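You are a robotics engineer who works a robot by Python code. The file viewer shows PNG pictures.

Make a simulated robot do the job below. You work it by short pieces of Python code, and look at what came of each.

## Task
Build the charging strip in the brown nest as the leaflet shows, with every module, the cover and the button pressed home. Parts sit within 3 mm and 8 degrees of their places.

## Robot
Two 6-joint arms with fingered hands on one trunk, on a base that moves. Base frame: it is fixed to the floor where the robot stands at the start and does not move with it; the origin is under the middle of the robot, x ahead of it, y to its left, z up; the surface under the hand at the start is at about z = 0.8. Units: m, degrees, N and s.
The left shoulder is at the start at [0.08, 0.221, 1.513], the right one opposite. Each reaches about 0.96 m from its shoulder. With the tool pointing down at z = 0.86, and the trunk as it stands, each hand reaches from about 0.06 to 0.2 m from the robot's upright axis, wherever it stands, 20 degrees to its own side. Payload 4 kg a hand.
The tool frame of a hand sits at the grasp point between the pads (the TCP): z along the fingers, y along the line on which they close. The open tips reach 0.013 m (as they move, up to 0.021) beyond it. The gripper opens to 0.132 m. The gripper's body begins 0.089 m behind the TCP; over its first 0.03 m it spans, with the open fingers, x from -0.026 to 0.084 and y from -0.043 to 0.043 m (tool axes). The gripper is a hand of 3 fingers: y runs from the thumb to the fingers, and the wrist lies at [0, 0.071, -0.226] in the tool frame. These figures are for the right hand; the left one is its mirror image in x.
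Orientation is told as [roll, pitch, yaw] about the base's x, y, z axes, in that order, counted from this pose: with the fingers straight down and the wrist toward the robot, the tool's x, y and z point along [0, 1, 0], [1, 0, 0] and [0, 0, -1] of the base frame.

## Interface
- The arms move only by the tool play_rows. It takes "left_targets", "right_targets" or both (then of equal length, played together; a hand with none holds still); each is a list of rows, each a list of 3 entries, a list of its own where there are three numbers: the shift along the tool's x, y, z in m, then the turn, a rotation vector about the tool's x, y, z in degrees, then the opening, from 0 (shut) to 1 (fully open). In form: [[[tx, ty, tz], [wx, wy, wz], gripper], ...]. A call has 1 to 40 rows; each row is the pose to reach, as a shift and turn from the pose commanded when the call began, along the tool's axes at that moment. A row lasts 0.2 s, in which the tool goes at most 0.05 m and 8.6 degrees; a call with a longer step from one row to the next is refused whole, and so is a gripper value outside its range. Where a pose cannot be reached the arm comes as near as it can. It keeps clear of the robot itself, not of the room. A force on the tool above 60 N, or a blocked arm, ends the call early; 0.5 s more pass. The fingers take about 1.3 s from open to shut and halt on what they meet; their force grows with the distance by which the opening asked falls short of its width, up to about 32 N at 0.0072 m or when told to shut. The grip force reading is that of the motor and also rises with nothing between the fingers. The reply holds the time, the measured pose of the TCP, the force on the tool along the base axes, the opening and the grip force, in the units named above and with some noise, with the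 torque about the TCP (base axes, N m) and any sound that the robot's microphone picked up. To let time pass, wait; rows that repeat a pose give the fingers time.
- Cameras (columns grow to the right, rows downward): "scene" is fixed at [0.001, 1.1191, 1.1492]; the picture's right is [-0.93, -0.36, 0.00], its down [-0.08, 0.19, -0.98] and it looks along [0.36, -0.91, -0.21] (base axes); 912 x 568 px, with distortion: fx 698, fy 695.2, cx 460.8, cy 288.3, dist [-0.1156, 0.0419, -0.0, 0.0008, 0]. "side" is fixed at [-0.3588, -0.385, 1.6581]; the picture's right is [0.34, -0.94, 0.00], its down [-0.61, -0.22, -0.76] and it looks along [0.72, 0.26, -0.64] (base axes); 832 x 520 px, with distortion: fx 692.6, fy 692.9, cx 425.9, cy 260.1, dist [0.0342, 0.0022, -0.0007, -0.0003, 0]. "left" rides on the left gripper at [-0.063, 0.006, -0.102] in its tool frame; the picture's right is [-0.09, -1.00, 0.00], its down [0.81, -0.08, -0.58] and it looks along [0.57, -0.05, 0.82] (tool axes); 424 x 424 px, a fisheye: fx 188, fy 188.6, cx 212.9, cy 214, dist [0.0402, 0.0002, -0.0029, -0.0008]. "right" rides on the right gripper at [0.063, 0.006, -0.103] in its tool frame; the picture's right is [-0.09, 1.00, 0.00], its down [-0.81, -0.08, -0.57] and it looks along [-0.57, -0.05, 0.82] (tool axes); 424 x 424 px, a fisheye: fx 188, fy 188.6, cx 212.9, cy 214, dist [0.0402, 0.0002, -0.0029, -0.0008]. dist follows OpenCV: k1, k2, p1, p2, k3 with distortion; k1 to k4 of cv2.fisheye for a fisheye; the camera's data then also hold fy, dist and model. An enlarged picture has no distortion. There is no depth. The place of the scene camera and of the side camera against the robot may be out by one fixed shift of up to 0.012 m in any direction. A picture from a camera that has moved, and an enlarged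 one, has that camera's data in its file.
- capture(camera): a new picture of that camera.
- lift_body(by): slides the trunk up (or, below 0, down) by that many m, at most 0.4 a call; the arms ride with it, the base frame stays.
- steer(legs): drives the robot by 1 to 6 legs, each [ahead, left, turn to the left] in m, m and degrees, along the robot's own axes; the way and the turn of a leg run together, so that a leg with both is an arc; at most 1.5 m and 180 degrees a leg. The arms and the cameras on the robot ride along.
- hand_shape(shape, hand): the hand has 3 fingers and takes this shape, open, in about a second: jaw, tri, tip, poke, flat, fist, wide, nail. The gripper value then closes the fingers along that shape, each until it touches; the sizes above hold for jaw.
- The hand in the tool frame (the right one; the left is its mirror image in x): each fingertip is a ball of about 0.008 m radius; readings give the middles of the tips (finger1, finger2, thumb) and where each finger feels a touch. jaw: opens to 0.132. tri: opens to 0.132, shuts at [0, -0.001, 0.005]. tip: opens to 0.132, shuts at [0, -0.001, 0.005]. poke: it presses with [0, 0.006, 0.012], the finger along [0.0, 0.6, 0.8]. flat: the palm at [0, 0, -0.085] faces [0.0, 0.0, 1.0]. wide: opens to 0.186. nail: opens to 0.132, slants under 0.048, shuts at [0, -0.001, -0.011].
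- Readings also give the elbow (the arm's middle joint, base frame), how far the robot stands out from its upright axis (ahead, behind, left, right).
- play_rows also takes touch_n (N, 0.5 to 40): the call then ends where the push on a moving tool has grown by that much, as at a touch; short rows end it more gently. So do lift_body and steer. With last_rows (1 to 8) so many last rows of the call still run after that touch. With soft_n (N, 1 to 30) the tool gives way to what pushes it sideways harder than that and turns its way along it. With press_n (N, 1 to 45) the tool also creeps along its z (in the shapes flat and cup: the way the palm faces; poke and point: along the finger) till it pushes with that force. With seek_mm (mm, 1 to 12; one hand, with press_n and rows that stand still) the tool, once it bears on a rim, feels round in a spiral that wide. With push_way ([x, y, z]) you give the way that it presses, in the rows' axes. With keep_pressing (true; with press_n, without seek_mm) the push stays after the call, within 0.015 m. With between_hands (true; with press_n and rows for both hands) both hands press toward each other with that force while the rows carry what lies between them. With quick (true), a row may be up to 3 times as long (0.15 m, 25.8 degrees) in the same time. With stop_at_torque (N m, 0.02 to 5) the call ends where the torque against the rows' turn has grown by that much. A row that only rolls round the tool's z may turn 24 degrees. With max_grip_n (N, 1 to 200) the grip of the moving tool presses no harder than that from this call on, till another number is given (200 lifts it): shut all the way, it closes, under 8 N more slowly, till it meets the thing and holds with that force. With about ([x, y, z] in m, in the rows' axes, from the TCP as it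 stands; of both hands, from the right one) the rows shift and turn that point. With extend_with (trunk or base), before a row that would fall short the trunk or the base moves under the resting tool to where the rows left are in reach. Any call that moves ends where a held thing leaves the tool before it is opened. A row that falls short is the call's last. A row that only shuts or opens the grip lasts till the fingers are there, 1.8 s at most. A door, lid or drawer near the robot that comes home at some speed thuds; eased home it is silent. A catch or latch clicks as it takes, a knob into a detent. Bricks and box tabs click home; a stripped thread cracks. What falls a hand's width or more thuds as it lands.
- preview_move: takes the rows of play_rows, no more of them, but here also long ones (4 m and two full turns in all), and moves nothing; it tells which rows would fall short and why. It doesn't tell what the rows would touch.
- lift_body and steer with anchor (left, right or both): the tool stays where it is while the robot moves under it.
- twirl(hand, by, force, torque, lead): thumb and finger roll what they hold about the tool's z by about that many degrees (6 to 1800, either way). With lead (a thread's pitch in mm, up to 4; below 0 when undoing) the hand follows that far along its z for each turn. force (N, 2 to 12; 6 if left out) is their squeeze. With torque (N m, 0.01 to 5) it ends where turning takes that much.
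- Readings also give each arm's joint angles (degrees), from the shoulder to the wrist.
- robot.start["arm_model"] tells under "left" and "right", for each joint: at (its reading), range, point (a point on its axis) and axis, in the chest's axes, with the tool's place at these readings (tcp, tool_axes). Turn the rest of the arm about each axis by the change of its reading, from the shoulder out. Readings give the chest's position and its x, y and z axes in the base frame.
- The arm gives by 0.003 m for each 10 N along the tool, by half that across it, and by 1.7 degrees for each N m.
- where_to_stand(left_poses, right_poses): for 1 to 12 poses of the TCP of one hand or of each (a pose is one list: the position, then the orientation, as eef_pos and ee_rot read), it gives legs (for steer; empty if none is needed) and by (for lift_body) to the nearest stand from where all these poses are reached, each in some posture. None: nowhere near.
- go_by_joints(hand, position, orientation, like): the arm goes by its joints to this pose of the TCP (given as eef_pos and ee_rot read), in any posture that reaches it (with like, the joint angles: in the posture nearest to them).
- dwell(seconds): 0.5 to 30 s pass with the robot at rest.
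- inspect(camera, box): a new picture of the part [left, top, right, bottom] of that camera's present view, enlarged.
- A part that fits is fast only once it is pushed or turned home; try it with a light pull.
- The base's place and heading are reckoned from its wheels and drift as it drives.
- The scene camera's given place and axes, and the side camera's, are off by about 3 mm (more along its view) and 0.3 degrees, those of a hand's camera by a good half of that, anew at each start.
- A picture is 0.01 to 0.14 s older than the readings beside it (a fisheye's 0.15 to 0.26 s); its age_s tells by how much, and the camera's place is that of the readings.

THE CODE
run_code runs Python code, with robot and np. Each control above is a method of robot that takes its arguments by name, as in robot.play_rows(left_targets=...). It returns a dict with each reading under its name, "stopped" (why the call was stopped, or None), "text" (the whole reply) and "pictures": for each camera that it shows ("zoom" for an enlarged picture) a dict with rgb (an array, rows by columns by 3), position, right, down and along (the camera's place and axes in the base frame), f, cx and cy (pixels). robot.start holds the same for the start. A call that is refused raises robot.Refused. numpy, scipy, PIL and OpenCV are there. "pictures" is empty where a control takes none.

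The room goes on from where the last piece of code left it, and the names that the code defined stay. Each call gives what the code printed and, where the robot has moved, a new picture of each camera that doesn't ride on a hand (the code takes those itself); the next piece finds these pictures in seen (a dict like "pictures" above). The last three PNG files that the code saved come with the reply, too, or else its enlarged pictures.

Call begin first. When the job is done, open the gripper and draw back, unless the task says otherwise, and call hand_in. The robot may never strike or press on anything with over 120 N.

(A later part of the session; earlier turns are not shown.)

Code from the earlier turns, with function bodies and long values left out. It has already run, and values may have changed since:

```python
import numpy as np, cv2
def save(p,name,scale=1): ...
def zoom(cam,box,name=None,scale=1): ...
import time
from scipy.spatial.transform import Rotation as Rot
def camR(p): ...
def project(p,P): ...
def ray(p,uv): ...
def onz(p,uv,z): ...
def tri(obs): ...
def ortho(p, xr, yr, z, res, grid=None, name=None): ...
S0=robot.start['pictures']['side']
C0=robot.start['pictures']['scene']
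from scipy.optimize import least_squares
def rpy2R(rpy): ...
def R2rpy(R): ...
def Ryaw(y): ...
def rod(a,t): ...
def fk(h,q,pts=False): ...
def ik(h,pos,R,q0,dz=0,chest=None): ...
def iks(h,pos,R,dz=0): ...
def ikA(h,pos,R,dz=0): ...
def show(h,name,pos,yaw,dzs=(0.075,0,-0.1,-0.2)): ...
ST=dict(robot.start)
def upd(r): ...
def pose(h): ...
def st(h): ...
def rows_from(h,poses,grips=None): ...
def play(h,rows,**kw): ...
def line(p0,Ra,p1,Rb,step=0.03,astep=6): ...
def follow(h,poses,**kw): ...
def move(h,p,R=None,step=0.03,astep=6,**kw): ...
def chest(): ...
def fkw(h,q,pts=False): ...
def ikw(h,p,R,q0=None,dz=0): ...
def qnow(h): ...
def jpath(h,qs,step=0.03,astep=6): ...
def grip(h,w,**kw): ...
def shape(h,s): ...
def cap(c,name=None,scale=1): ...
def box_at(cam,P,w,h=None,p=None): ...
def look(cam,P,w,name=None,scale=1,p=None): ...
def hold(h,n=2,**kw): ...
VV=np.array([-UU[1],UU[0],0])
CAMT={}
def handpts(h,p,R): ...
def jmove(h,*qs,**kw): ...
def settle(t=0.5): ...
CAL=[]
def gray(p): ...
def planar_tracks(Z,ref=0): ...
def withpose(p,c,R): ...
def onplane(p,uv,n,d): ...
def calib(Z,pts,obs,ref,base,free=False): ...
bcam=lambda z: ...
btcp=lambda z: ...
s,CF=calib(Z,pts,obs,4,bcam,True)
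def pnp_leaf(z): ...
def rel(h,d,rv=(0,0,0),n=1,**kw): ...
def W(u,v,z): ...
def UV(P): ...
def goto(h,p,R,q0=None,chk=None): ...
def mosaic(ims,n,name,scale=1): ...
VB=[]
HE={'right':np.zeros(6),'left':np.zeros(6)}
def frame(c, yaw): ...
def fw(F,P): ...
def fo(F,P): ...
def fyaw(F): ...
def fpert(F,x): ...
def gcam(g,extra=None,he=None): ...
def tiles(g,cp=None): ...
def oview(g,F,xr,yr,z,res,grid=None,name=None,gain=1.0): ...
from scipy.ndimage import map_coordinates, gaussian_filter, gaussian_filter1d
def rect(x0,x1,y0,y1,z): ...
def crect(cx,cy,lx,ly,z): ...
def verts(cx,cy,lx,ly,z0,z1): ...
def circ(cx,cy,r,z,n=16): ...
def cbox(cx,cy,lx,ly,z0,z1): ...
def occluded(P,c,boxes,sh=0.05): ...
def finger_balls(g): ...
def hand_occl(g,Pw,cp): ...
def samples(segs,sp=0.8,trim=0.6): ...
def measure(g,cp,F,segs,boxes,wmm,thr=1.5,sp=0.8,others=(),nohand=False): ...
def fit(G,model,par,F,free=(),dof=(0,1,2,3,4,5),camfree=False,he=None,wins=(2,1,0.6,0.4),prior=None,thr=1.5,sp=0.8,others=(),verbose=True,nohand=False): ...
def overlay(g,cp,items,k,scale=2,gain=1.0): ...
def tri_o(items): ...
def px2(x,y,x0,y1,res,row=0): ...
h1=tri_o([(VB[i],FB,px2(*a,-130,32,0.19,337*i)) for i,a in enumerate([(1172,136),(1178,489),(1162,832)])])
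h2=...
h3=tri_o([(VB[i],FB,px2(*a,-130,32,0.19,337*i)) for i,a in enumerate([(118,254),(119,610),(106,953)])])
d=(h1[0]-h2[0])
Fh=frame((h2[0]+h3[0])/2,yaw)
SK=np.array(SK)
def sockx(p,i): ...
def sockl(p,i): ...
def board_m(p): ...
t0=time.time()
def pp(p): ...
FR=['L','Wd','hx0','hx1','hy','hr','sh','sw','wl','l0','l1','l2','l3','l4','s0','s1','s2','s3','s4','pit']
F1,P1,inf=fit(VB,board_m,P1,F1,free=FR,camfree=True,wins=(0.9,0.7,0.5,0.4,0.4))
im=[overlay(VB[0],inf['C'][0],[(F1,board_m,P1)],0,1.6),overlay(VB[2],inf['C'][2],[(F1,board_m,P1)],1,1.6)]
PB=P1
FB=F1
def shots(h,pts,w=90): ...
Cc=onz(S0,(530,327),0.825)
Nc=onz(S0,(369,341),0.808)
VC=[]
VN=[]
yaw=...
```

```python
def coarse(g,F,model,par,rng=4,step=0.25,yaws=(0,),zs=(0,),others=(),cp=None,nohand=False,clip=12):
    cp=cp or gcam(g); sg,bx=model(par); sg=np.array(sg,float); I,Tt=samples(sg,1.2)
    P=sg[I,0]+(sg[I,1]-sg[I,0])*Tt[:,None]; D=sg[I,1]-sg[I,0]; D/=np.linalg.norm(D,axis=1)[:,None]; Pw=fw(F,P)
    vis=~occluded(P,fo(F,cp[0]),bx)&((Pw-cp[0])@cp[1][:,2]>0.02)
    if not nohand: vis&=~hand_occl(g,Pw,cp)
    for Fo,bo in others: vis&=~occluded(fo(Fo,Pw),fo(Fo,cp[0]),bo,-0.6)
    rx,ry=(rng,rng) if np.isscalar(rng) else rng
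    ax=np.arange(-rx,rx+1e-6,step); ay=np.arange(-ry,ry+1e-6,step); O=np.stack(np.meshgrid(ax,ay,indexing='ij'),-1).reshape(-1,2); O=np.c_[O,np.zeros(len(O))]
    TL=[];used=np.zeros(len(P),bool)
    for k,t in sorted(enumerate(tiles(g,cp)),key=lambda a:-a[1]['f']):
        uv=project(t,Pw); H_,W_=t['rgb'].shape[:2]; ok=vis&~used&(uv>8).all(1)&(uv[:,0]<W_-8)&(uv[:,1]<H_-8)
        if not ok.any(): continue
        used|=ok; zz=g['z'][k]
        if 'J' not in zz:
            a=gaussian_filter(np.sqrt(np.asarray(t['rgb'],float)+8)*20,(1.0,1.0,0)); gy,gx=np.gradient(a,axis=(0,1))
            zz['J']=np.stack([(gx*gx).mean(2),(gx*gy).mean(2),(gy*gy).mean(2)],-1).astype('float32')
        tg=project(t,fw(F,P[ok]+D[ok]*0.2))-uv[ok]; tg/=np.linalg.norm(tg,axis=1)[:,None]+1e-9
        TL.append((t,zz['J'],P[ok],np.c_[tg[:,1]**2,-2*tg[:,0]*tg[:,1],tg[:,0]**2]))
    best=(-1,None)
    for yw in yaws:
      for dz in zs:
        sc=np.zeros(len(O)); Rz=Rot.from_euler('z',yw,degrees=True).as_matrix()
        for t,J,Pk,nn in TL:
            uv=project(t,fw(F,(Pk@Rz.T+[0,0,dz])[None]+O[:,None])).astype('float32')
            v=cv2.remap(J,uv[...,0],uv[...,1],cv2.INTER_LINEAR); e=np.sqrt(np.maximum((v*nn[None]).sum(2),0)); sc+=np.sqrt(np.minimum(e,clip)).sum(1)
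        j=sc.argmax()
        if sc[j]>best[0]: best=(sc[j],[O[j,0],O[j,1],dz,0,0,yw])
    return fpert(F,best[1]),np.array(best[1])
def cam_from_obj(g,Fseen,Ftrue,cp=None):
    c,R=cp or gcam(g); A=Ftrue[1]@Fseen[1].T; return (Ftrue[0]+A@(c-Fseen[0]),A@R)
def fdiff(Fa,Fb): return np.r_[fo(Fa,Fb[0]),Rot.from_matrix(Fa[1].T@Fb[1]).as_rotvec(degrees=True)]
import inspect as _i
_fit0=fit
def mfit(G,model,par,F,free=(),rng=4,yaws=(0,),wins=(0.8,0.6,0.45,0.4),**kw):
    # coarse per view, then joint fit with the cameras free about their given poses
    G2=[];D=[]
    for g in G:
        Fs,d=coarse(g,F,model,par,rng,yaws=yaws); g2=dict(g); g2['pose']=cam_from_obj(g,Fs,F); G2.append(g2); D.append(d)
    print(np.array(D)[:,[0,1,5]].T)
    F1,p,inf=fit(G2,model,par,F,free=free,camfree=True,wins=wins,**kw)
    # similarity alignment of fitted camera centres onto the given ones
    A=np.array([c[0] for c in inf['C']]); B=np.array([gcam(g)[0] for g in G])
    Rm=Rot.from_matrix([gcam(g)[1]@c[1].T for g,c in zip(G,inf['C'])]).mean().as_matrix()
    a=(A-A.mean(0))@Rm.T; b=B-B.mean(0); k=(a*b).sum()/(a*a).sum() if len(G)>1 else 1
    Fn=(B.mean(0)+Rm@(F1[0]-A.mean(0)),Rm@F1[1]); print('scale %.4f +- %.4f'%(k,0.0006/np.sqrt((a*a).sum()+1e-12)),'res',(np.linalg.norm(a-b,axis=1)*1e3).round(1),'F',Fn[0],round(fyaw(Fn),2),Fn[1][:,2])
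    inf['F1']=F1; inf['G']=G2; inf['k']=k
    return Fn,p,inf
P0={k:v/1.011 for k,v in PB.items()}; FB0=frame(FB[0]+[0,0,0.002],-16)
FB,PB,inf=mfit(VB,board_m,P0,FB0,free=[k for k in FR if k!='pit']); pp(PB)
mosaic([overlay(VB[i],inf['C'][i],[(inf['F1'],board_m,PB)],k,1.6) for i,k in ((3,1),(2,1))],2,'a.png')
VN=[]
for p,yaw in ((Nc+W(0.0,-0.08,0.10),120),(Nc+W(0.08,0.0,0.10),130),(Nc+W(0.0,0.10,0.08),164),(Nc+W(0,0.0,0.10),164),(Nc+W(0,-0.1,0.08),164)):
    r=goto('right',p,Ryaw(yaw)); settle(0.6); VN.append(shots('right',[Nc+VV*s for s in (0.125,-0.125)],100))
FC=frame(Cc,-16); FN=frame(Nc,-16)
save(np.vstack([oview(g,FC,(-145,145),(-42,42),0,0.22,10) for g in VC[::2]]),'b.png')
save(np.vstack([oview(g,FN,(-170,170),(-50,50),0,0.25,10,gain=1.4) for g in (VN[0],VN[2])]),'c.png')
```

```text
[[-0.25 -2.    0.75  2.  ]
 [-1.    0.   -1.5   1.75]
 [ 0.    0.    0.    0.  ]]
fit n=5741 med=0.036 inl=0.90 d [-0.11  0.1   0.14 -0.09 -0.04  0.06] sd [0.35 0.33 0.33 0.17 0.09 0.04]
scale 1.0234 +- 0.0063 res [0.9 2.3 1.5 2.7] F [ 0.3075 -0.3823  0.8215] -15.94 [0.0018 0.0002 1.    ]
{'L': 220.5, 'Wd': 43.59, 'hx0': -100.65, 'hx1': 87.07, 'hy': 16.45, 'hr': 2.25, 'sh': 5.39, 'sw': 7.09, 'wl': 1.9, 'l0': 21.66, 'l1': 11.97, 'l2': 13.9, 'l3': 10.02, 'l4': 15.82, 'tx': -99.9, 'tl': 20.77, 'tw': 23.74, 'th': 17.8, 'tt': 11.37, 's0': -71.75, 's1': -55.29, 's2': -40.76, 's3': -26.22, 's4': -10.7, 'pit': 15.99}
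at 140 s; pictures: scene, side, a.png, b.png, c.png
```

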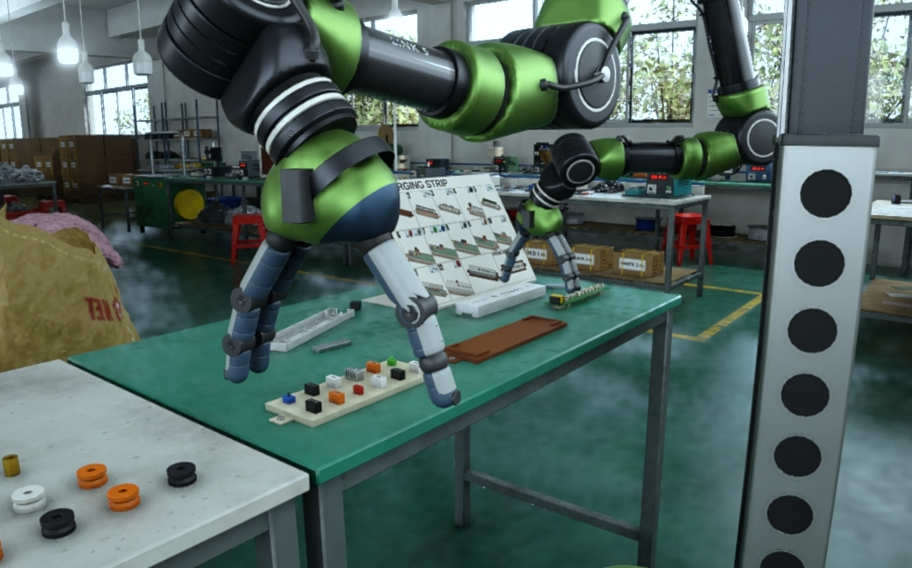

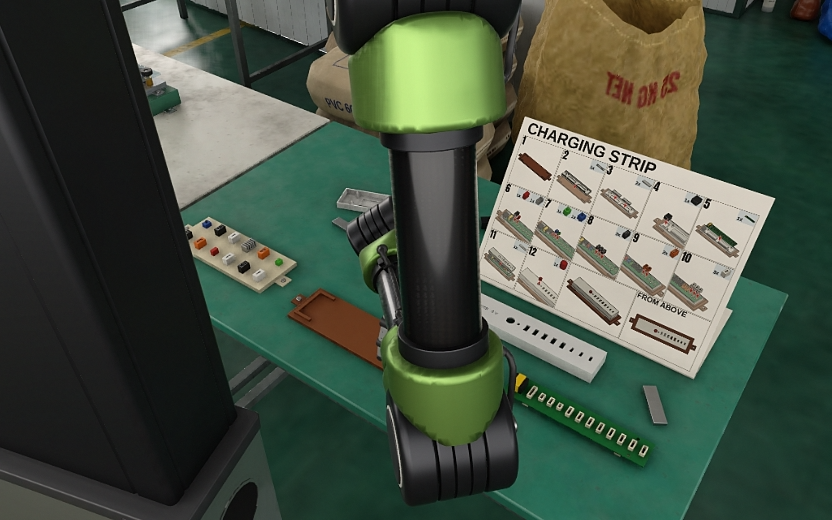

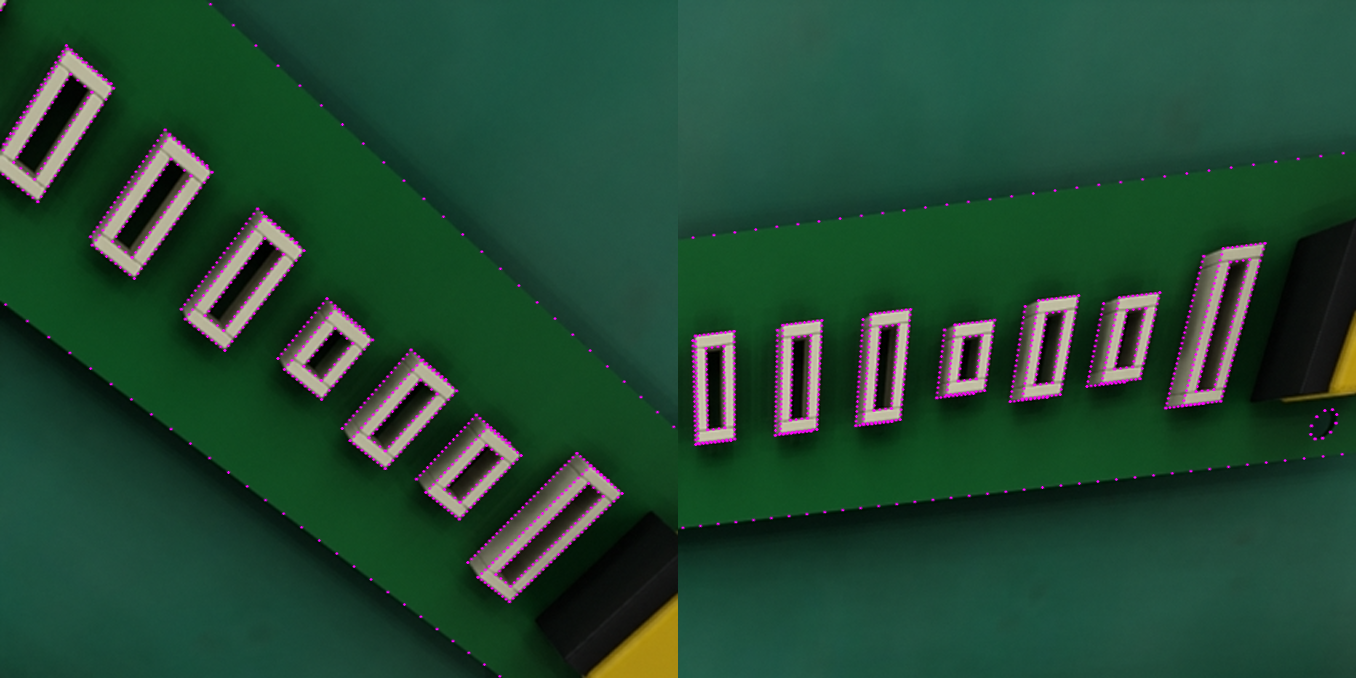

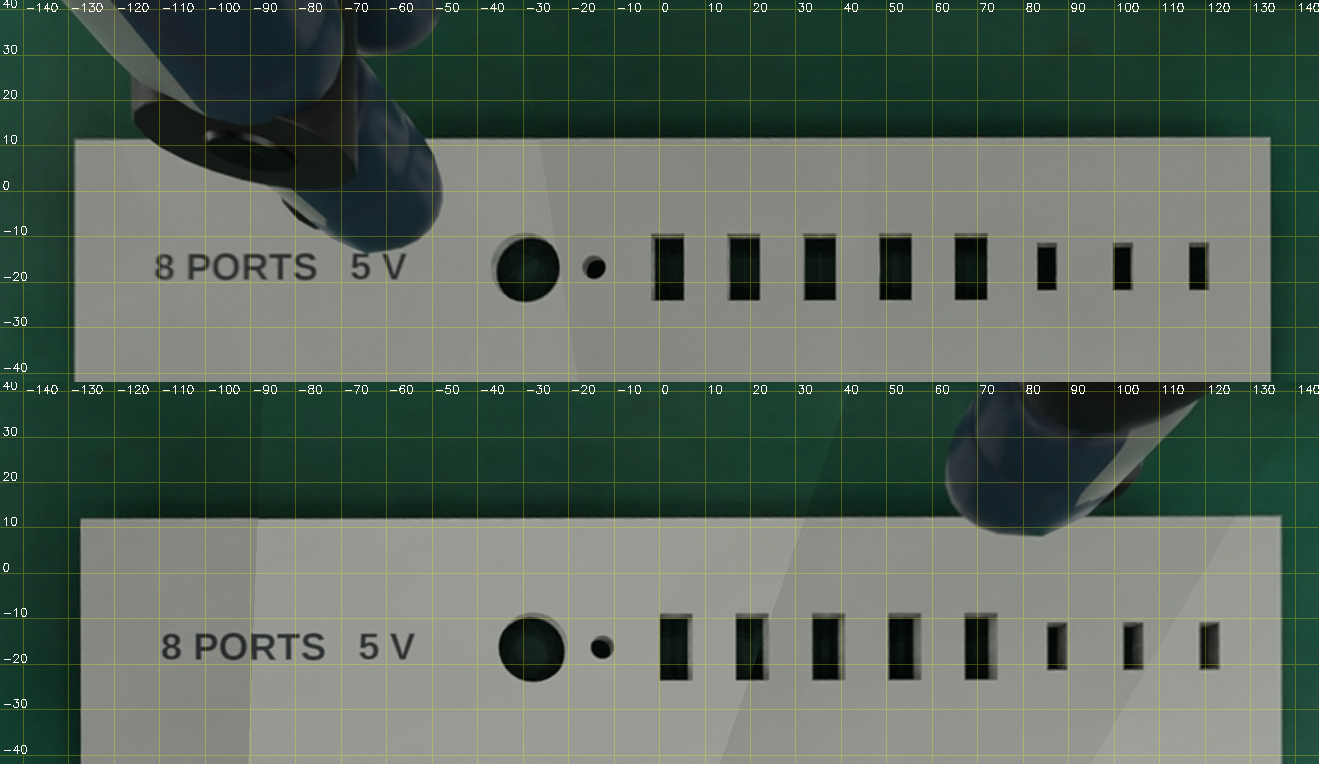

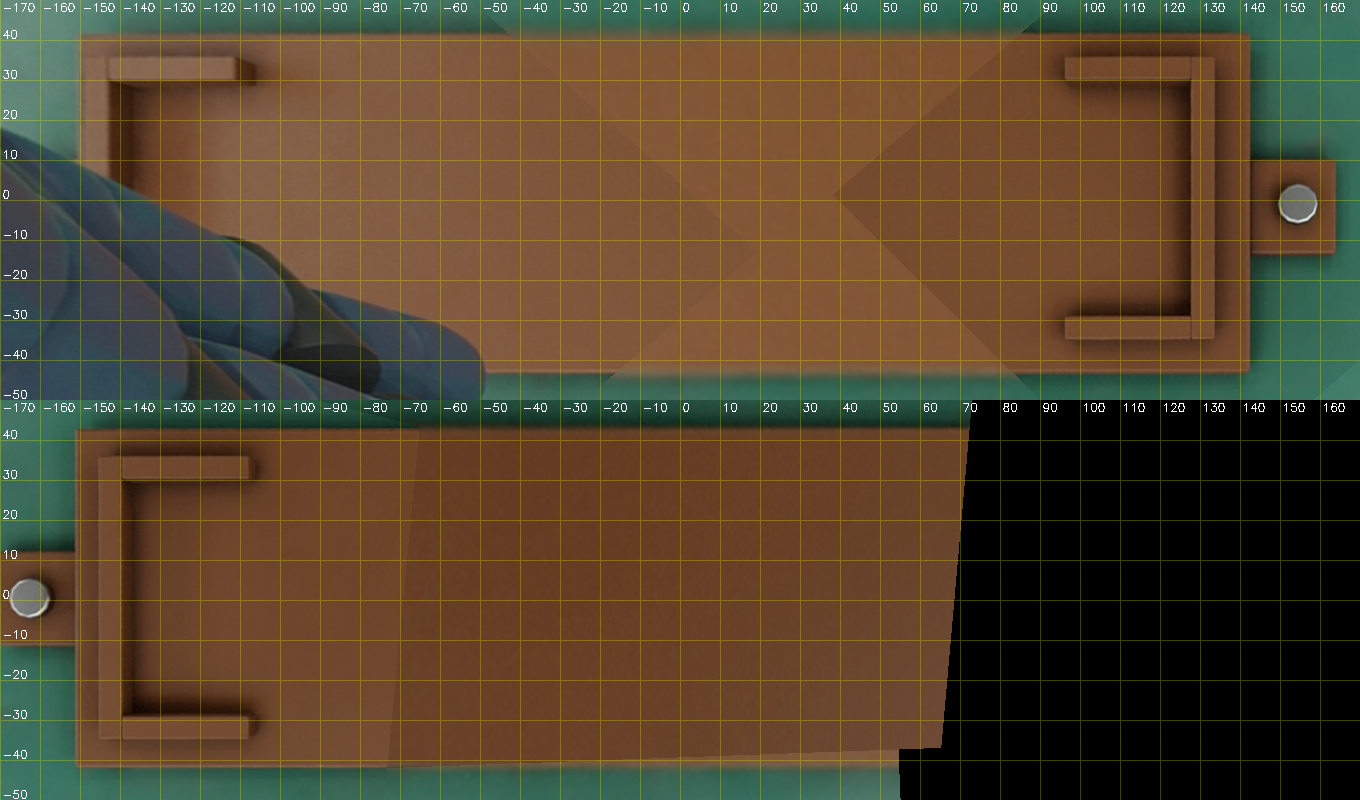

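```python
PC=dict(L=260,Wd=56,H=24,bx=-32.2,br=7.4,lx=-17,lr=2.6,s4=-1,pit=16.45,aw=7,al=14.5,cw=4.3,cl=10.3)
def cover_m(p):
    sg=crect(0,0,p['L'],p['Wd'],0)+crect(0,0,p['L'],p['Wd'],-p['H'])+verts(0,0,p['L'],p['Wd'],0,-p['H'])+circ(p['bx'],0,p['br'],0,24)+circ(p['lx'],0,p['lr'],0,10)
    for i in range(8): sg+=crect(p['s4']+i*p['pit'],0,*((p['aw'],p['al']) if i<5 else (p['cw'],p['cl'])),0)
    return sg,[cbox(0,0,p['L'],p['Wd'],-p['H'],0)]
FC=frame(fw(frame(Cc,-16),[3.5,-17,3]),-15.9)
FC,PC,infC=mfit(VC,cover_m,PC,FC,free=[k for k in PC if k not in('pit','H')],wins=(1.2,0.8,0.5,0.4)); pp(PC)
PN=dict(L=293,Wd=85,iL=262,iW=58,rt=5.6,rl=31,rh=4.5,T=6,bx=158.5,br=4.8,bz=-1,tL=333,tW=23.5,tz=-3)
def nest_m(p):
    a,b,t,h=p['iL']/2,p['iW']/2,p['rt'],p['rh']; sg=crect(0,0,p['L'],p['Wd'],0); bx=[cbox(0,0,p['L'],p['Wd'],-p['T'],0)]
    for s in(-1,1):
        o=[(a-p['rl'],b),(a,b),(a,-b),(a-p['rl'],-b),(a-p['rl'],-b-t),(a+t,-b-t),(a+t,b+t),(a-p['rl'],b+t)]
        for z in(h,0): sg+=[[(s*o[i][0],o[i][1],z),(s*o[(i+1)%8][0],o[(i+1)%8][1],z)] for i in range(8)]
        bx.append(cbox(s*(a+t/2),0,t,2*(b+t),0,h))
        for q in(-1,1): bx.append(cbox(s*(a-p['rl']/2),q*(b+t/2),p['rl'],t,0,h))
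        sg+=circ(s*p['bx'],0,p['br'],p['bz'],12); r=rect(s*p['L']/2,s*p['tL']/2,-p['tW']/2,p['tW']/2,p['tz']); sg+=r[:3]
    return sg,bx+p.get('extra',[])
FN=frame(fw(frame(Nc,-16),[-4.3,0,0]),-16)
FN,PN,infN=mfit(VN,nest_m,PN,FN,free=[k for k in PN if k not in('L','T')],wins=(1.5,1.0,0.7,0.5,0.4)); pp(PN)
mosaic([overlay(VC[1],infC['C'][1],[(infC['F1'],cover_m,PC)],k,1.1) for k in (0,3)]+[overlay(VN[i],infN['C'][i],[(infN['F1'],nest_m,PN)],k,1.1,1.5) for i,k in ((0,1),(1,1),(2,0),(3,0))],3,'a.png')
```

```text
[[ 0.25 -0.5   0.  ]
 [-0.75 -1.25 -0.25]
 [ 0.    0.    0.  ]]
fit n=1900 med=0.056 inl=0.82 d [-0.19 -0.04  0.13  0.5  -0.08 -0.03] sd [0.41 0.4  0.43 0.15 0.1  0.07]
scale 1.0038 +- 0.0052 res [0.4 0.4 0.5] F [ 0.4485 -0.2737  0.8281] -15.93 [-0.008   0.0038  1.    ]
{'L': 259.59, 'Wd': 55.65, 'H': 24.0, 'bx': -31.81, 'br': 7.43, 'lx': -16.86, 'lr': 2.41, 's4': -0.88, 'pit': 16.45, 'aw': 6.91, 'al': 14.29, 'cw': 4.07, 'cl': 10.11}
[[ 0.75  2.25 -1.75  0.25 -1.75]
 [-0.5  -1.25  0.5  -1.   -0.5 ]
 [ 0.    0.    0.    0.    0.  ]]
fit n=4516 med=0.111 inl=0.60 d [-0.35  0.    0.01  0.03 -0.11  0.02] sd [0.3  0.3  0.31 0.12 0.06 0.04]
scale 0.9922 +- 0.0036 res [0.6 2.1 1.2 0.4 2.4] F [ 0.3617 -0.0226  0.808 ] -15.98 [-0.      0.0021  1.    ]
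{'L': 293.0, 'Wd': 84.73, 'iL': 263.69, 'iW': 57.53, 'rt': 5.57, 'rl': 30.76, 'rh': 5.12, 'T': 6.0, 'bx': 158.66, 'br': 4.85, 'bz': -1.1, 'tL': 337.61, 'tW': 24.04, 'tz': -4.25}
at 140 s; pictures: a.png
```

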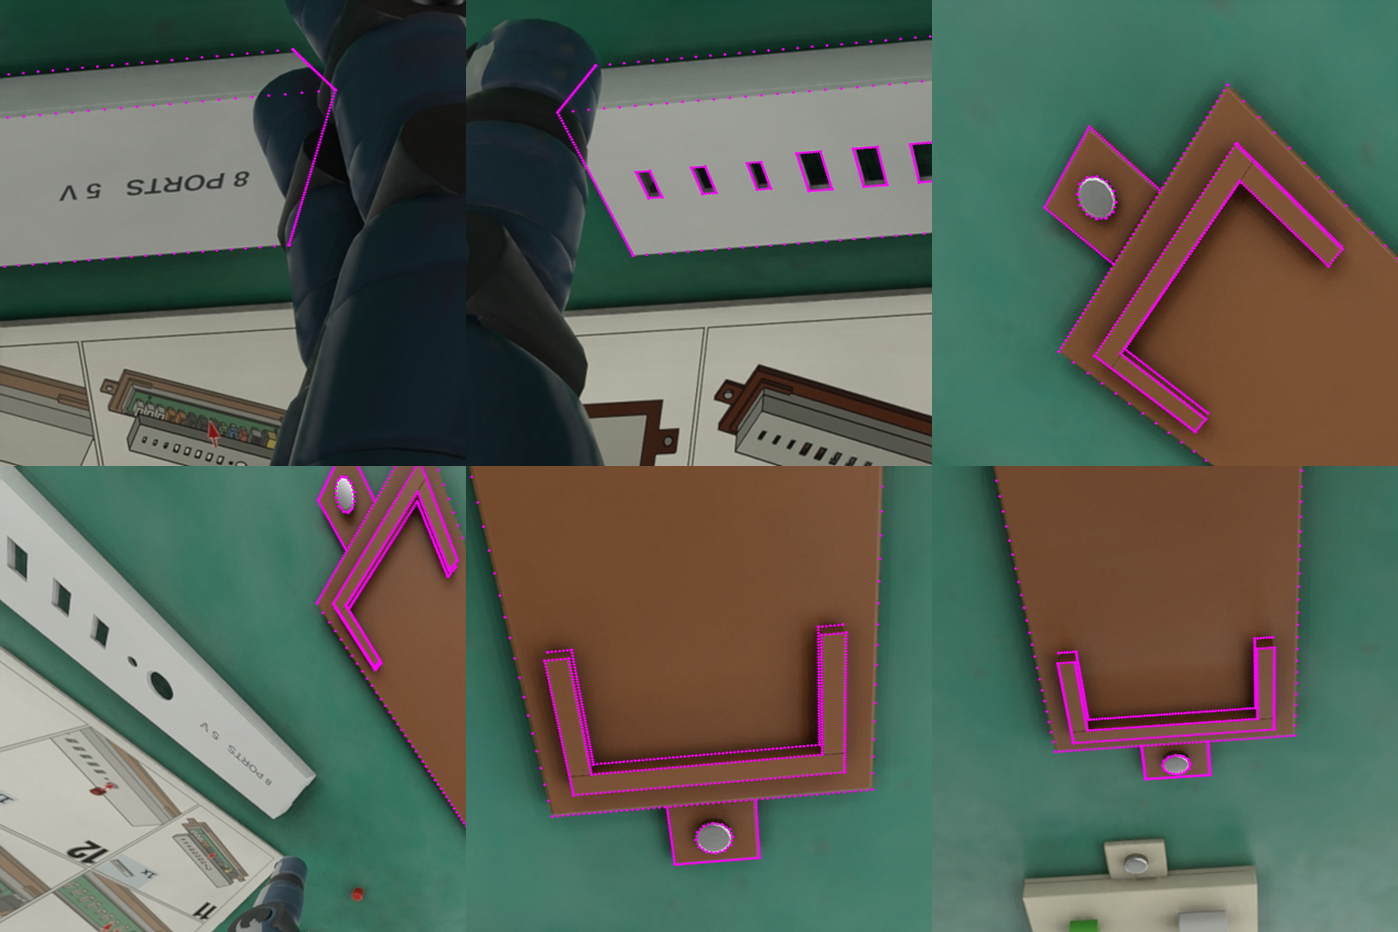

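```python
_,_,infB=mfit(VB,board_m,PB,FB)
MT={'right':np.array([0.063,0.0062,-0.1023]),'left':np.array([-0.063,0.0062,-0.1023])}
def given(g):
    c,R=bcam(g['f'])
    if 'tcp' not in g: return c,R
    pt,Rt=g['tcp']; return (c+pt+Rt@MT[g['h']])/2,R
def rel_pose(F,cp): return F[1].T@(cp[0]-F[0]),F[1].T@cp[1]
Fl=(np.array([0.585,-0.25,0.87]),np.eye(3))
for c in CAL: c[0]['tcp']=c[1]['tcp']
DS=[(Fl,[(given(dict(f=c[0],tcp=c[1]['tcp'],h='right')),rel_pose(Fl,bcam(cf))) for c,cf in zip(CAL,CF)])]
for V,I in((VB,infB),(VC,infC),(VN,infN)): DS.append((I['F1'],[(given(g),rel_pose(I['F1'],c)) for g,c in zip(V,I['C'])]))
def res_he(x,pr=False):
    r=[x[:6]/[1.5,1.5,1.5,.2,.2,.2]]
    for j,(F,views) in enumerate(DS):
        y=x[6+7*j:13+7*j]; Fw=fpert(F,y[:6]); k=1+y[6]/100
        for gv,(co,Ro) in views:
            c,R=fpert(gv,x[:6]); Rv=Fw[1]@Ro; cv=Fw[0]+k*Fw[1]@co
            look_=np.array([0,0,0.1]); e=np.r_[((c+R@look_)-(cv+Rv@look_))*1e3/0.55,Rot.from_matrix(R.T@Rv).as_rotvec(degrees=True)/(0.08 if j==0 else 0.15)]; r.append(e)
            if pr: print(j,e.round(1))
        if j: r.append(Fw[1][:2,2]/0.001)
    r.append([((1+x[19]/100)*PB['pit']-(1+x[26]/100)*PC['pit'])/0.01])
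    return np.concatenate(r)
s_=least_squares(res_he,np.zeros(34),loss='soft_l1'); sd=np.sqrt(np.diag(np.linalg.inv(s_.jac.T@s_.jac)))
print('HE',s_.x[:6],sd[:6]); 
for j in range(4): print(fpert(DS[j][0],s_.x[6+7*j:12+7*j])[0],s_.x[12+7*j],sd[12+7*j])
res_he(s_.x,True);
```

```text
[[-0.5  -2.    0.75  2.  ]
 [-1.    0.   -1.25  2.  ]
 [ 0.    0.    0.    0.  ]]
fit n=5742 med=0.036 inl=0.90 d [-0.07  0.07 -0.    0.    0.   -0.  ] sd [0.33 0.33 0.3  0.16 0.05 0.04]
scale 1.0235 +- 0.0063 res [0.9 2.3 1.5 2.7] F [ 0.3075 -0.3823  0.8215] -15.95 [0.0018 0.0002 1.    ]
HE [ 1.8761 -0.5495  1.6931 -0.044  -0.0297  0.1034] [0.4381 0.4656 1.0393 0.0461 0.0501 0.0788]
[ 0.5858 -0.2489  0.87  ] -0.3678680230058476 0.4773087192103303
[ 0.3088 -0.3807  0.8135] 3.0606805102488184 0.41665520842383813
[ 0.4495 -0.272   0.826 ] 0.2095485953027795 0.40343569882768376
[ 0.3603 -0.022   0.8086] -1.1072244310715669 0.501458737295213
0 [ 0.9 -0.9  0.4  0.5 -0.7 -0.4]
0 [-0.2  0.6 -0.5 -1.4 -0.2  0.2]
0 [ 0.5 -1.  -0.2  0.1  1.9 -1. ]
0 [ 0.3  0.6 -0.  -0.4  0.1 -0.4]
0 [-0.9 -0.6  0.6 -0.4  0.3 -0.2]
0 [ 0.9 -0.2 -0.1  0.3  1.2  0.5]
0 [0.1 0.2 0.8 0.  0.3 0.7]
0 [-0.7  0.2 -0.9 -0.  -1.3 -0.3]
0 [ 0.9  1.2  0.8  0.  -0.4  1.1]
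0 [-0.1 -0.8  0.4 -0.  -0.2 -0.5]
0 [-1.1  0.  -1.3  0.4 -0.5 -0.6]
0 [-0.5  0.7 -0.3 -0.3 -0.1  1.3]
1 [ 0.5 -0.3  0.  -0.2  0.3 -0.6]
1 [-0.4  0.7  0.  -0.2 -0.  -0.2]
1 [-1.   0.6  0.  -0.2  0.1  0.1]
1 [ 0.9 -1.3 -0.1 -0.3 -0.4  0.4]
2 [-0.2  0.   1.4  2.4  0.1  0.2]
2 [-0.2  0.1 -0.9  2.2  0.1  0.1]
2 [ 0.4 -0.1 -0.1  2.4  0.1  0.1]
3 [ 0.4 -0.6  0.1  0.2  0.1 -0. ]
3 [-0.4 -0.6  0.3  0.1  0.3 -0.3]
3 [ 0.8  1.3 -0.2 -0.6  0.   0.1]
3 [-1.6 -0.6 -0.4 -0.  -0.2  0.3]
3 [ 0.2  1.   0.2 -0.7 -0.1  0.3]
at 140 s; pictures: none, as the robot has not moved
```

```python
HE['right']=s_.x[:6].copy()
def gcam(g,extra=None,he=None):
    if 'pose' in g: c,R=g['pose']
    else:
        c,R=given(g)
        if g['h'] in HE: c,R=fpert((c,R),HE[g['h']] if he is None else he)
    if extra is not None: c,R=fpert((c,R),extra)
    return c,R
kb=16.5/PB['pit']; PB={k:v*kb for k,v in PB.items()}; kc=16.5/PC['pit']; PC={k:v*kc for k,v in PC.items()}; PN={k:v*290/293 for k,v in PN.items()}
FB=frame([0.3088,-0.3807,0.8134],-15.95); FC=frame([0.4495,-0.272,0.826],-15.93); FN=frame([0.3603,-0.022,0.8084],-15.98)
pp(PB);pp(PC);pp(PN)
UU=FN[1][:,1].copy(); VV=-FN[1][:,0].copy()
qp=np.array([85,20,0,130,-10,-95,-78.]); P,Q=jpath('left',[qp])
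for (p,R),q in list(zip(P,Q))[::4]+[(P[-1],Q[-1])]: print(p,R[:,2].round(2),fkw('left',q,True)[2][4])
r=follow('left',P); st('left')
```

```text
{'L': 227.47, 'Wd': 44.97, 'hx0': -103.83, 'hx1': 89.82, 'hy': 16.97, 'hr': 2.32, 'sh': 5.56, 'sw': 7.32, 'wl': 1.96, 'l0': 22.35, 'l1': 12.35, 'l2': 14.34, 'l3': 10.34, 'l4': 16.32, 'tx': -103.06, 'tl': 21.43, 'tw': 24.49, 'th': 18.37, 'tt': 11.73, 's0': -74.02, 's1': -57.03, 's2': -42.05, 's3': -27.05, 's4': -11.04, 'pit': 16.5}
{'L': 260.38, 'Wd': 55.82, 'H': 24.07, 'bx': -31.91, 'br': 7.45, 'lx': -16.91, 'lr': 2.41, 's4': -0.88, 'pit': 16.5, 'aw': 6.93, 'al': 14.33, 'cw': 4.08, 'cl': 10.14}
{'L': 290.0, 'Wd': 83.86, 'iL': 260.99, 'iW': 56.94, 'rt': 5.52, 'rl': 30.44, 'rh': 5.06, 'T': 5.94, 'bx': 157.03, 'br': 4.8, 'bz': -1.09, 'tL': 334.16, 'tW': 23.8, 'tz': -4.2}
[0.2268 0.7627 1.0211] [ 0.07  0.07 -0.99] [0.2805 0.746  1.2507]
[0.2163 0.8079 1.1207] [ 0.32  0.38 -0.87] [0.2099 0.7163 1.3386]
[0.1942 0.8113 1.2415] [ 0.48  0.63 -0.61] [0.147  0.6526 1.4103]
[0.176  0.7828 1.3357] [ 0.55  0.74 -0.38] [0.1091 0.5877 1.4514]
[0.176  0.7828 1.3357] [ 0.55  0.74 -0.38] [0.1091 0.5877 1.4514]
left [0.1753 0.783  1.3355] [65.1, -25.5, -25.3] F [0.5, 0.4, -0.2] M [0.0, -0.01, 0.06] op 0.132 gf 0.1 q [85.8, 20.1, 0.0, 130.3, -9.3, -95.4, -78.3] ch [0.0008, 0.0024, 1.5132]
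at 143 s; pictures: scene, side
```

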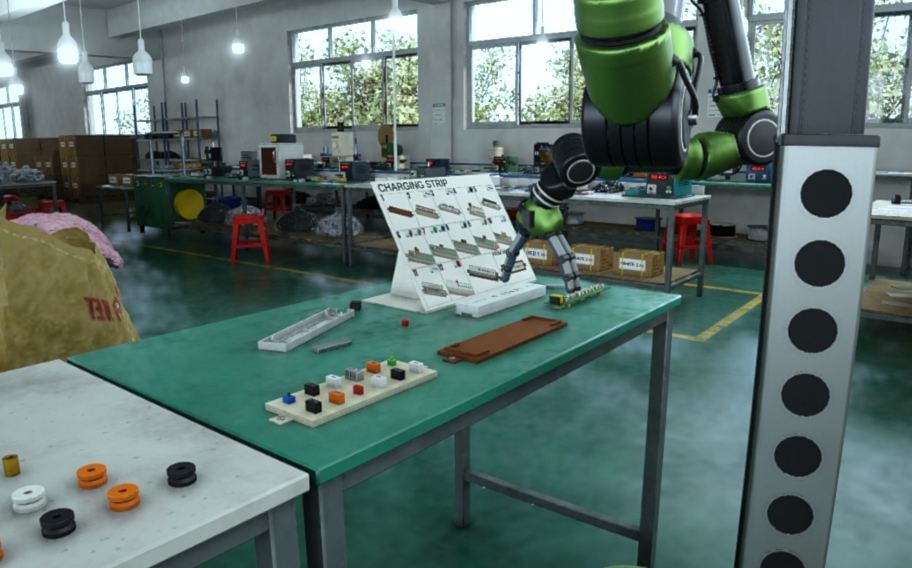

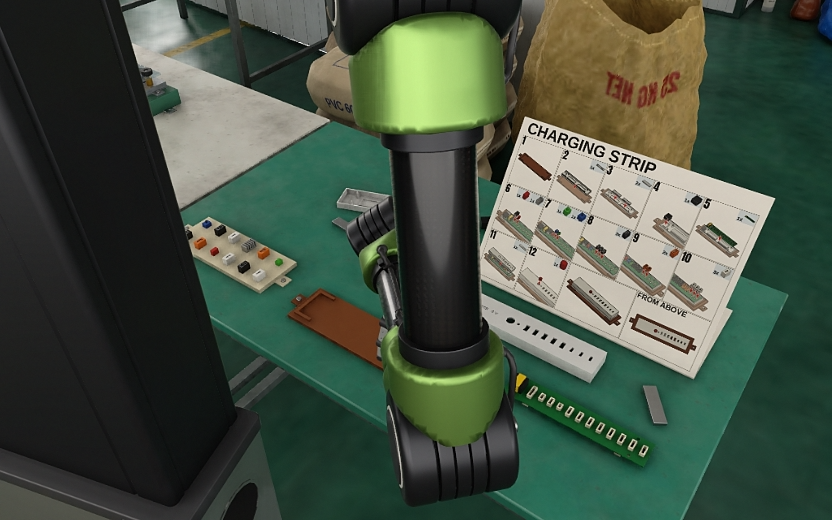

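```python
print(tri([(S0,(527,117)),(C0,(372,181))]),tri([(S0,(774,199)),(C0,(490,174))]))
def trunk(z,anchor='right'):
    by=z-ST['chest position'][2]
    if abs(by)<0.004: return
    by=min(by,ST['trunk travel left (down, up)'][1]-0.001)
    return upd(robot.lift_body(by=float(by),anchor=anchor) if anchor else robot.lift_body(by=float(by)))
r=goto('right',[0.55,0.05,0.95],Ryaw(175)); st('right')
r=trunk(1.31); st('right'); print(ST['right_elbow'])
Sc=np.array([0.736,0.075,0.815]); VS=[]; FS=frame(Sc,184)
for p,yaw in (([0.70,0.075,0.91],150),([0.72,0.15,0.90],184),([0.735,0.075,0.90],184),([0.72,0.0,0.90],184)):
    r=goto('right',p,Ryaw(yaw)); settle(0.6); VS.append(shots('right',[fw(FS,[s,0,0]) for s in (-100,-35,35,100)],90))
st('right')
save(np.vstack([oview(g,FS,(-145,145),(-40,40),-10,0.21,10) for g in VS[1:]]),'a.png')
```

```text
(array([ 0.714 , -0.1881,  1.0706]), array([0.0024, 0.0024])) (array([ 0.588 , -0.581 ,  1.0716]), array([0.0038, 0.0038]))
right [0.55   0.0503 0.9485] [0.3, -0.1, 174.7] F [0.6, 0.0, 0.5] M [0.0, -0.02, 0.01] op 0.132 gf 0.0 q [-34.7, 16.2, 0.0, 81.9, -26.7, -67.9, -136.6] ch [0.0017, 0.0026, 1.513]
right [0.55   0.0503 0.9487] [0.2, 0.1, 175.1] F [0.3, -0.6, -0.6] M [0.0, 0.02, 0.05] op 0.132 gf 0.0 q [-34.7, 25.4, 0.0, 103.8, -24.5, -95.7, -150.4] ch [0.0013, 0.0021, 1.3094]
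[0.2383, -0.1079, 0.9879]
right [ 0.72   -0.0004  0.9003] [0.0, 0.0, -175.8] F [-0.7, 0.2, -0.7] M [-0.01, 0.01, 0.04] op 0.132 gf 0.0 q [-20.7, 40.3, 0.0, 69.2, -11.1, -70.9, -163.6] ch [0.003, 0.0022, 1.3101]
at 158 s; pictures: scene, side, a.png
```

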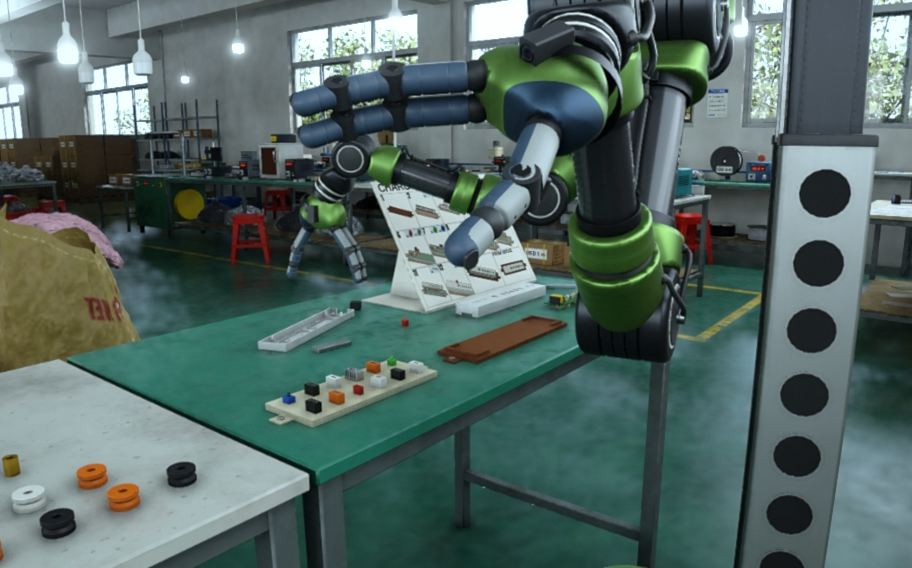

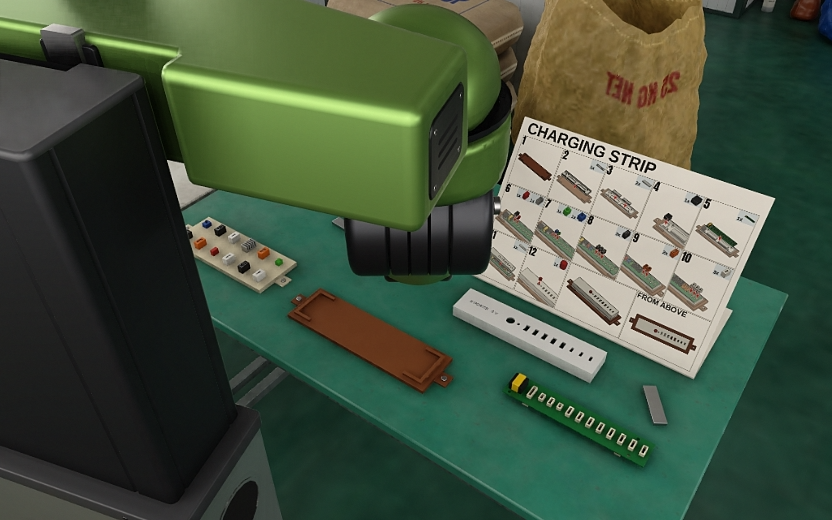

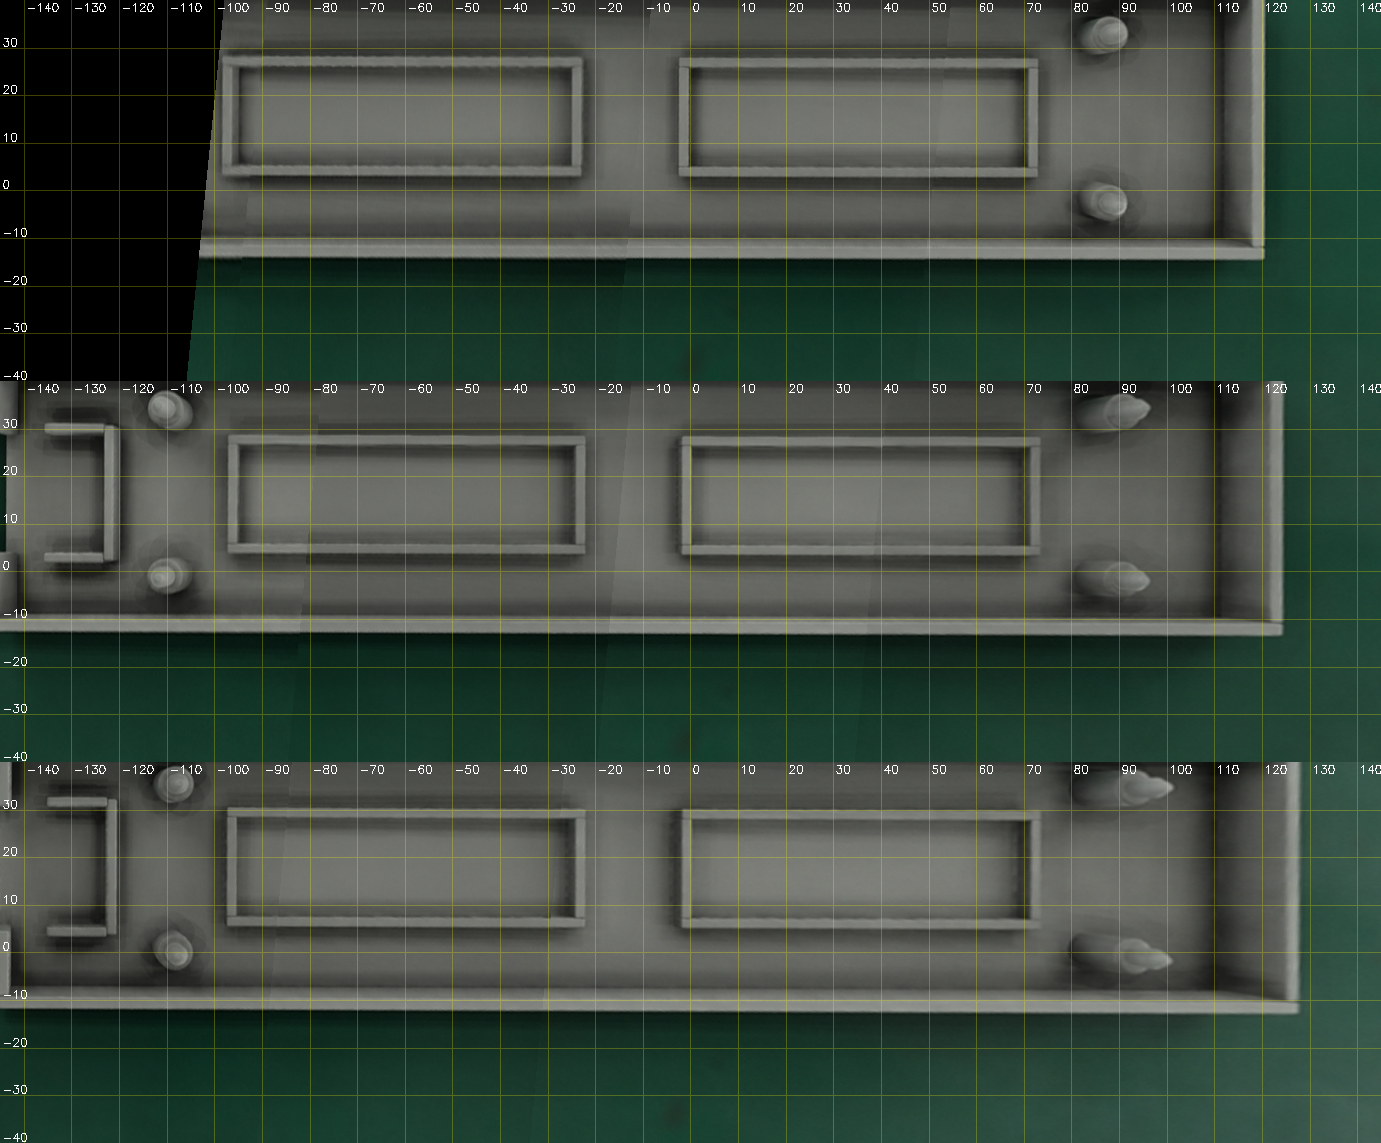

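```python
PS=dict(L=260.3,Wd=55.9,H=16,t=2.4,fl=2.4,p0=-45.2,p1=50.1,pl=70.6,pw=20.8,rt=2,rh=5.4,ux=-108,ul=13,uw=25,uh=7.4,nw=24,px0=-93.7,px1=100,py=17,pr=3.5,ph=12)
def shell_m(p):
    a,b,t,H=p['L']/2,p['Wd']/2,p['t'],p['H']; n=p['nw']/2
    o=[(-a,n),(-a,b),(a,b),(a,-b),(-a,-b),(-a,-n),(-a+t,-n),(-a+t,-b+t),(a-t,-b+t),(a-t,b-t),(-a+t,b-t),(-a+t,n)]
    sg=[[(*o[i],H),(*o[(i+1)%12],H)] for i in range(12)]+crect(0,0,2*a,2*b,0)+verts(0,0,2*a,2*b,0,H)
    bx=[cbox(0,0,2*a,2*b,0,p['fl']),cbox(0,b-t/2,2*a,t,0,H),cbox(0,-b+t/2,2*a,t,0,H),cbox(a-t/2,0,t,2*b,0,H),cbox(-a+t/2,(b+n)/2,t,b-n,0,H),cbox(-a+t/2,-(b+n)/2,t,b-n,0,H)]
    if not p.get('rim'):
        for x in(p['p0'],p['p1']): sg+=crect(x,0,p['pl'],p['pw'],p['rh'])+crect(x,0,p['pl']+2*p['rt'],p['pw']+2*p['rt'],p['rh'])
        u,w,r=p['ux'],p['uw']/2,p['rt']; o=[(u-p['ul'],w),(u,w),(u,-w),(u-p['ul'],-w),(u-p['ul'],-w-r),(u+r,-w-r),(u+r,w+r),(u-p['ul'],w+r)]
        sg+=[[(*o[i],p['uh']),(*o[(i+1)%8],p['uh'])] for i in range(8)]
        for x in(p['px0'],p['px1']):
            for s in(-1,1): sg+=circ(x,s*p['py'],p['pr'],p['ph'],10); bx.append(cbox(x,s*p['py'],3.6,3.6,p['ph'],p['ph']+6)); bx.append(cbox(x,s*p['py'],4.6,4.6,0,p['ph']))
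    return sg,bx+p.get('extra',[])
FS=frame(fw(frame(Sc,184),[-14.5,17,-13]),183.9)
FS,PS,inf=mfit(VS,shell_m,PS,FS,free=[k for k in PS if k not in('L','fl')],wins=(1.5,1.0,0.7,0.5,0.4)); pp(PS)
mosaic([overlay(VS[i],inf['C'][i],[(inf['F1'],shell_m,PS)],k,1.1,1.4) for i,k in ((0,0),(0,1),(0,3),(3,0),(3,3),(1,3))],3,'a.png')
```

```text
[[ 0.25 -0.5  -1.   -2.5 ]
 [-0.5  -1.5  -1.    1.  ]
 [ 0.    0.    0.    0.  ]]
fit n=4627 med=0.041 inl=0.88 d [ 0.96  0.15  2.21 -0.11 -0.01 -0.09] sd [0.34 0.33 0.68 0.13 0.07 0.04]
scale 1.0207 +- 0.0052 res [1.5 1.4 1.1 2.6] F [0.7204 0.0594 0.8042] -176.19 [-0.002  -0.0003  1.    ]
{'L': 260.3, 'Wd': 55.63, 'H': 12.4, 't': 2.5, 'fl': 2.4, 'p0': -45.89, 'p1': 48.36, 'pl': 70.18, 'pw': 20.59, 'rt': 1.99, 'rh': 3.98, 'ux': -108.09, 'ul': 12.27, 'uw': 24.56, 'uh': 6.07, 'nw': 24.27, 'px0': -94.49, 'px1': 97.89, 'py': 16.85, 'pr': 3.64, 'ph': 9.76}
at 158 s; pictures: a.png
```

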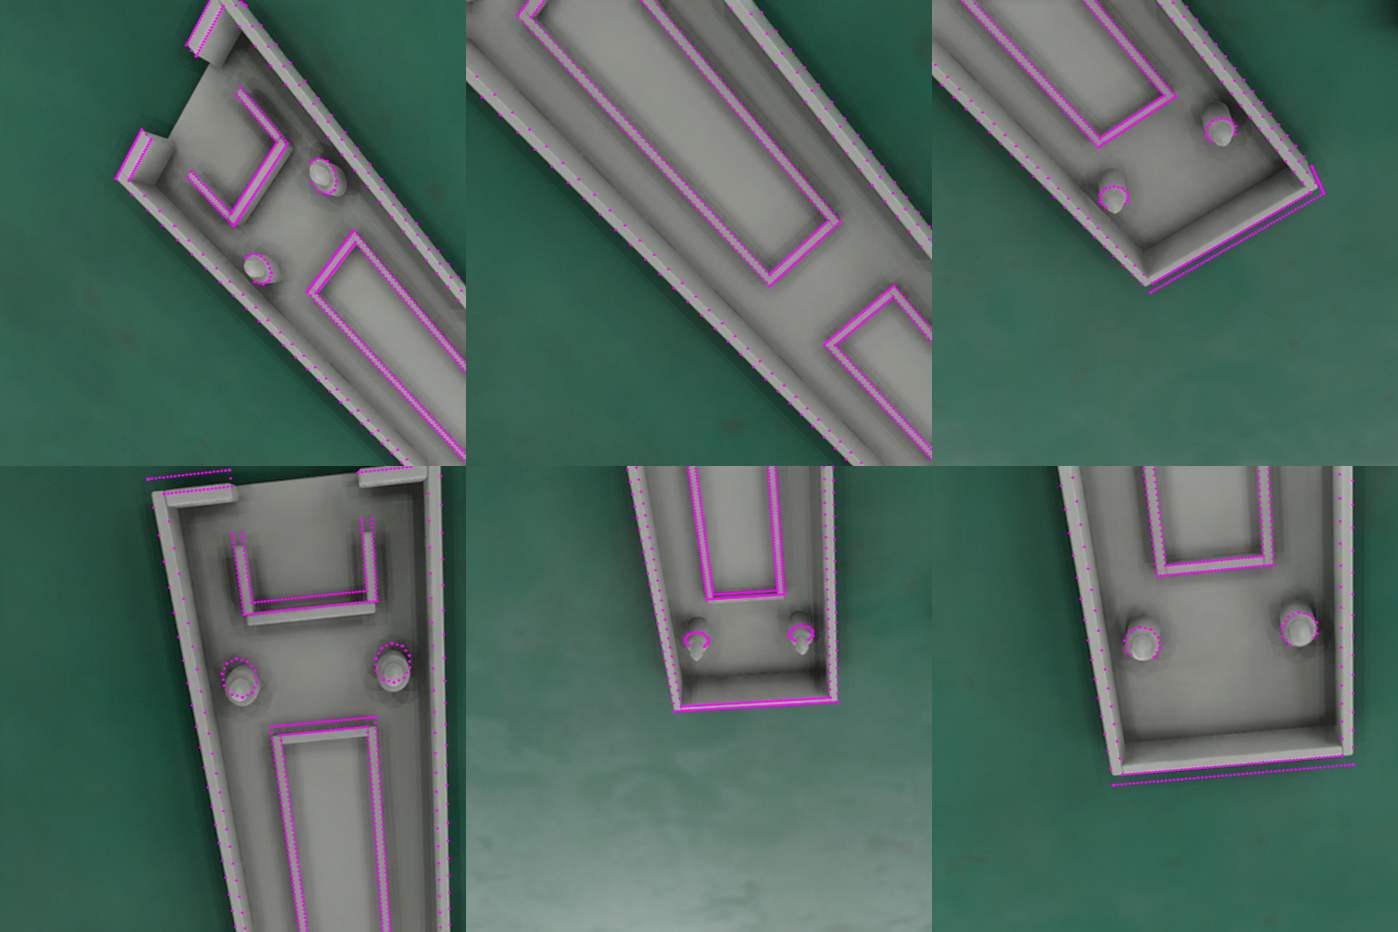

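```python
P2=dict(PS)
for k in('p0','p1','ux','px0','px1'): P2[k]+=1.25
P2={k:v*1.0085 for k,v in P2.items()}; P2['L']=260.2
FS2=frame(fw(FS,[-1.25,0,-1.6]),fyaw(FS))
FS,PS,inf=mfit(VS,shell_m,P2,FS2,free=[k for k in PS if k not in('L','fl')],wins=(0.9,0.7,0.5,0.4)); pp(PS)
mosaic([overlay(VS[i],inf['C'][i],[(inf['F1'],shell_m,PS)],k,1.1,1.4) for i,k in ((0,0),(0,3),(3,0),(3,3),(1,3),(2,0))],3,'a.png')
```

```text
[[ 1.25  0.75  1.    0.5 ]
 [-0.5  -1.   -0.5   1.25]
 [ 0.    0.    0.    0.  ]]
fit n=4868 med=0.039 inl=0.90 d [ 0.05  0.05 -0.33 -0.15 -0.03 -0.  ] sd [0.34 0.33 0.66 0.12 0.06 0.04]
scale 1.0020 +- 0.0051 res [1.1 0.9 0.9 1.4] F [0.7206 0.0591 0.8023] -176.19 [-0.0027 -0.0007  1.    ]
{'L': 260.2, 'Wd': 56.14, 'H': 12.6, 't': 2.54, 'fl': 2.42, 'p0': -45.06, 'p1': 50.08, 'pl': 70.86, 'pw': 20.79, 'rt': 2.01, 'rh': 4.02, 'ux': -107.75, 'ul': 12.37, 'uw': 24.76, 'uh': 6.44, 'nw': 24.67, 'px0': -94.11, 'px1': 100.07, 'py': 17.02, 'pr': 3.67, 'ph': 9.93}
at 158 s; pictures: a.png
```

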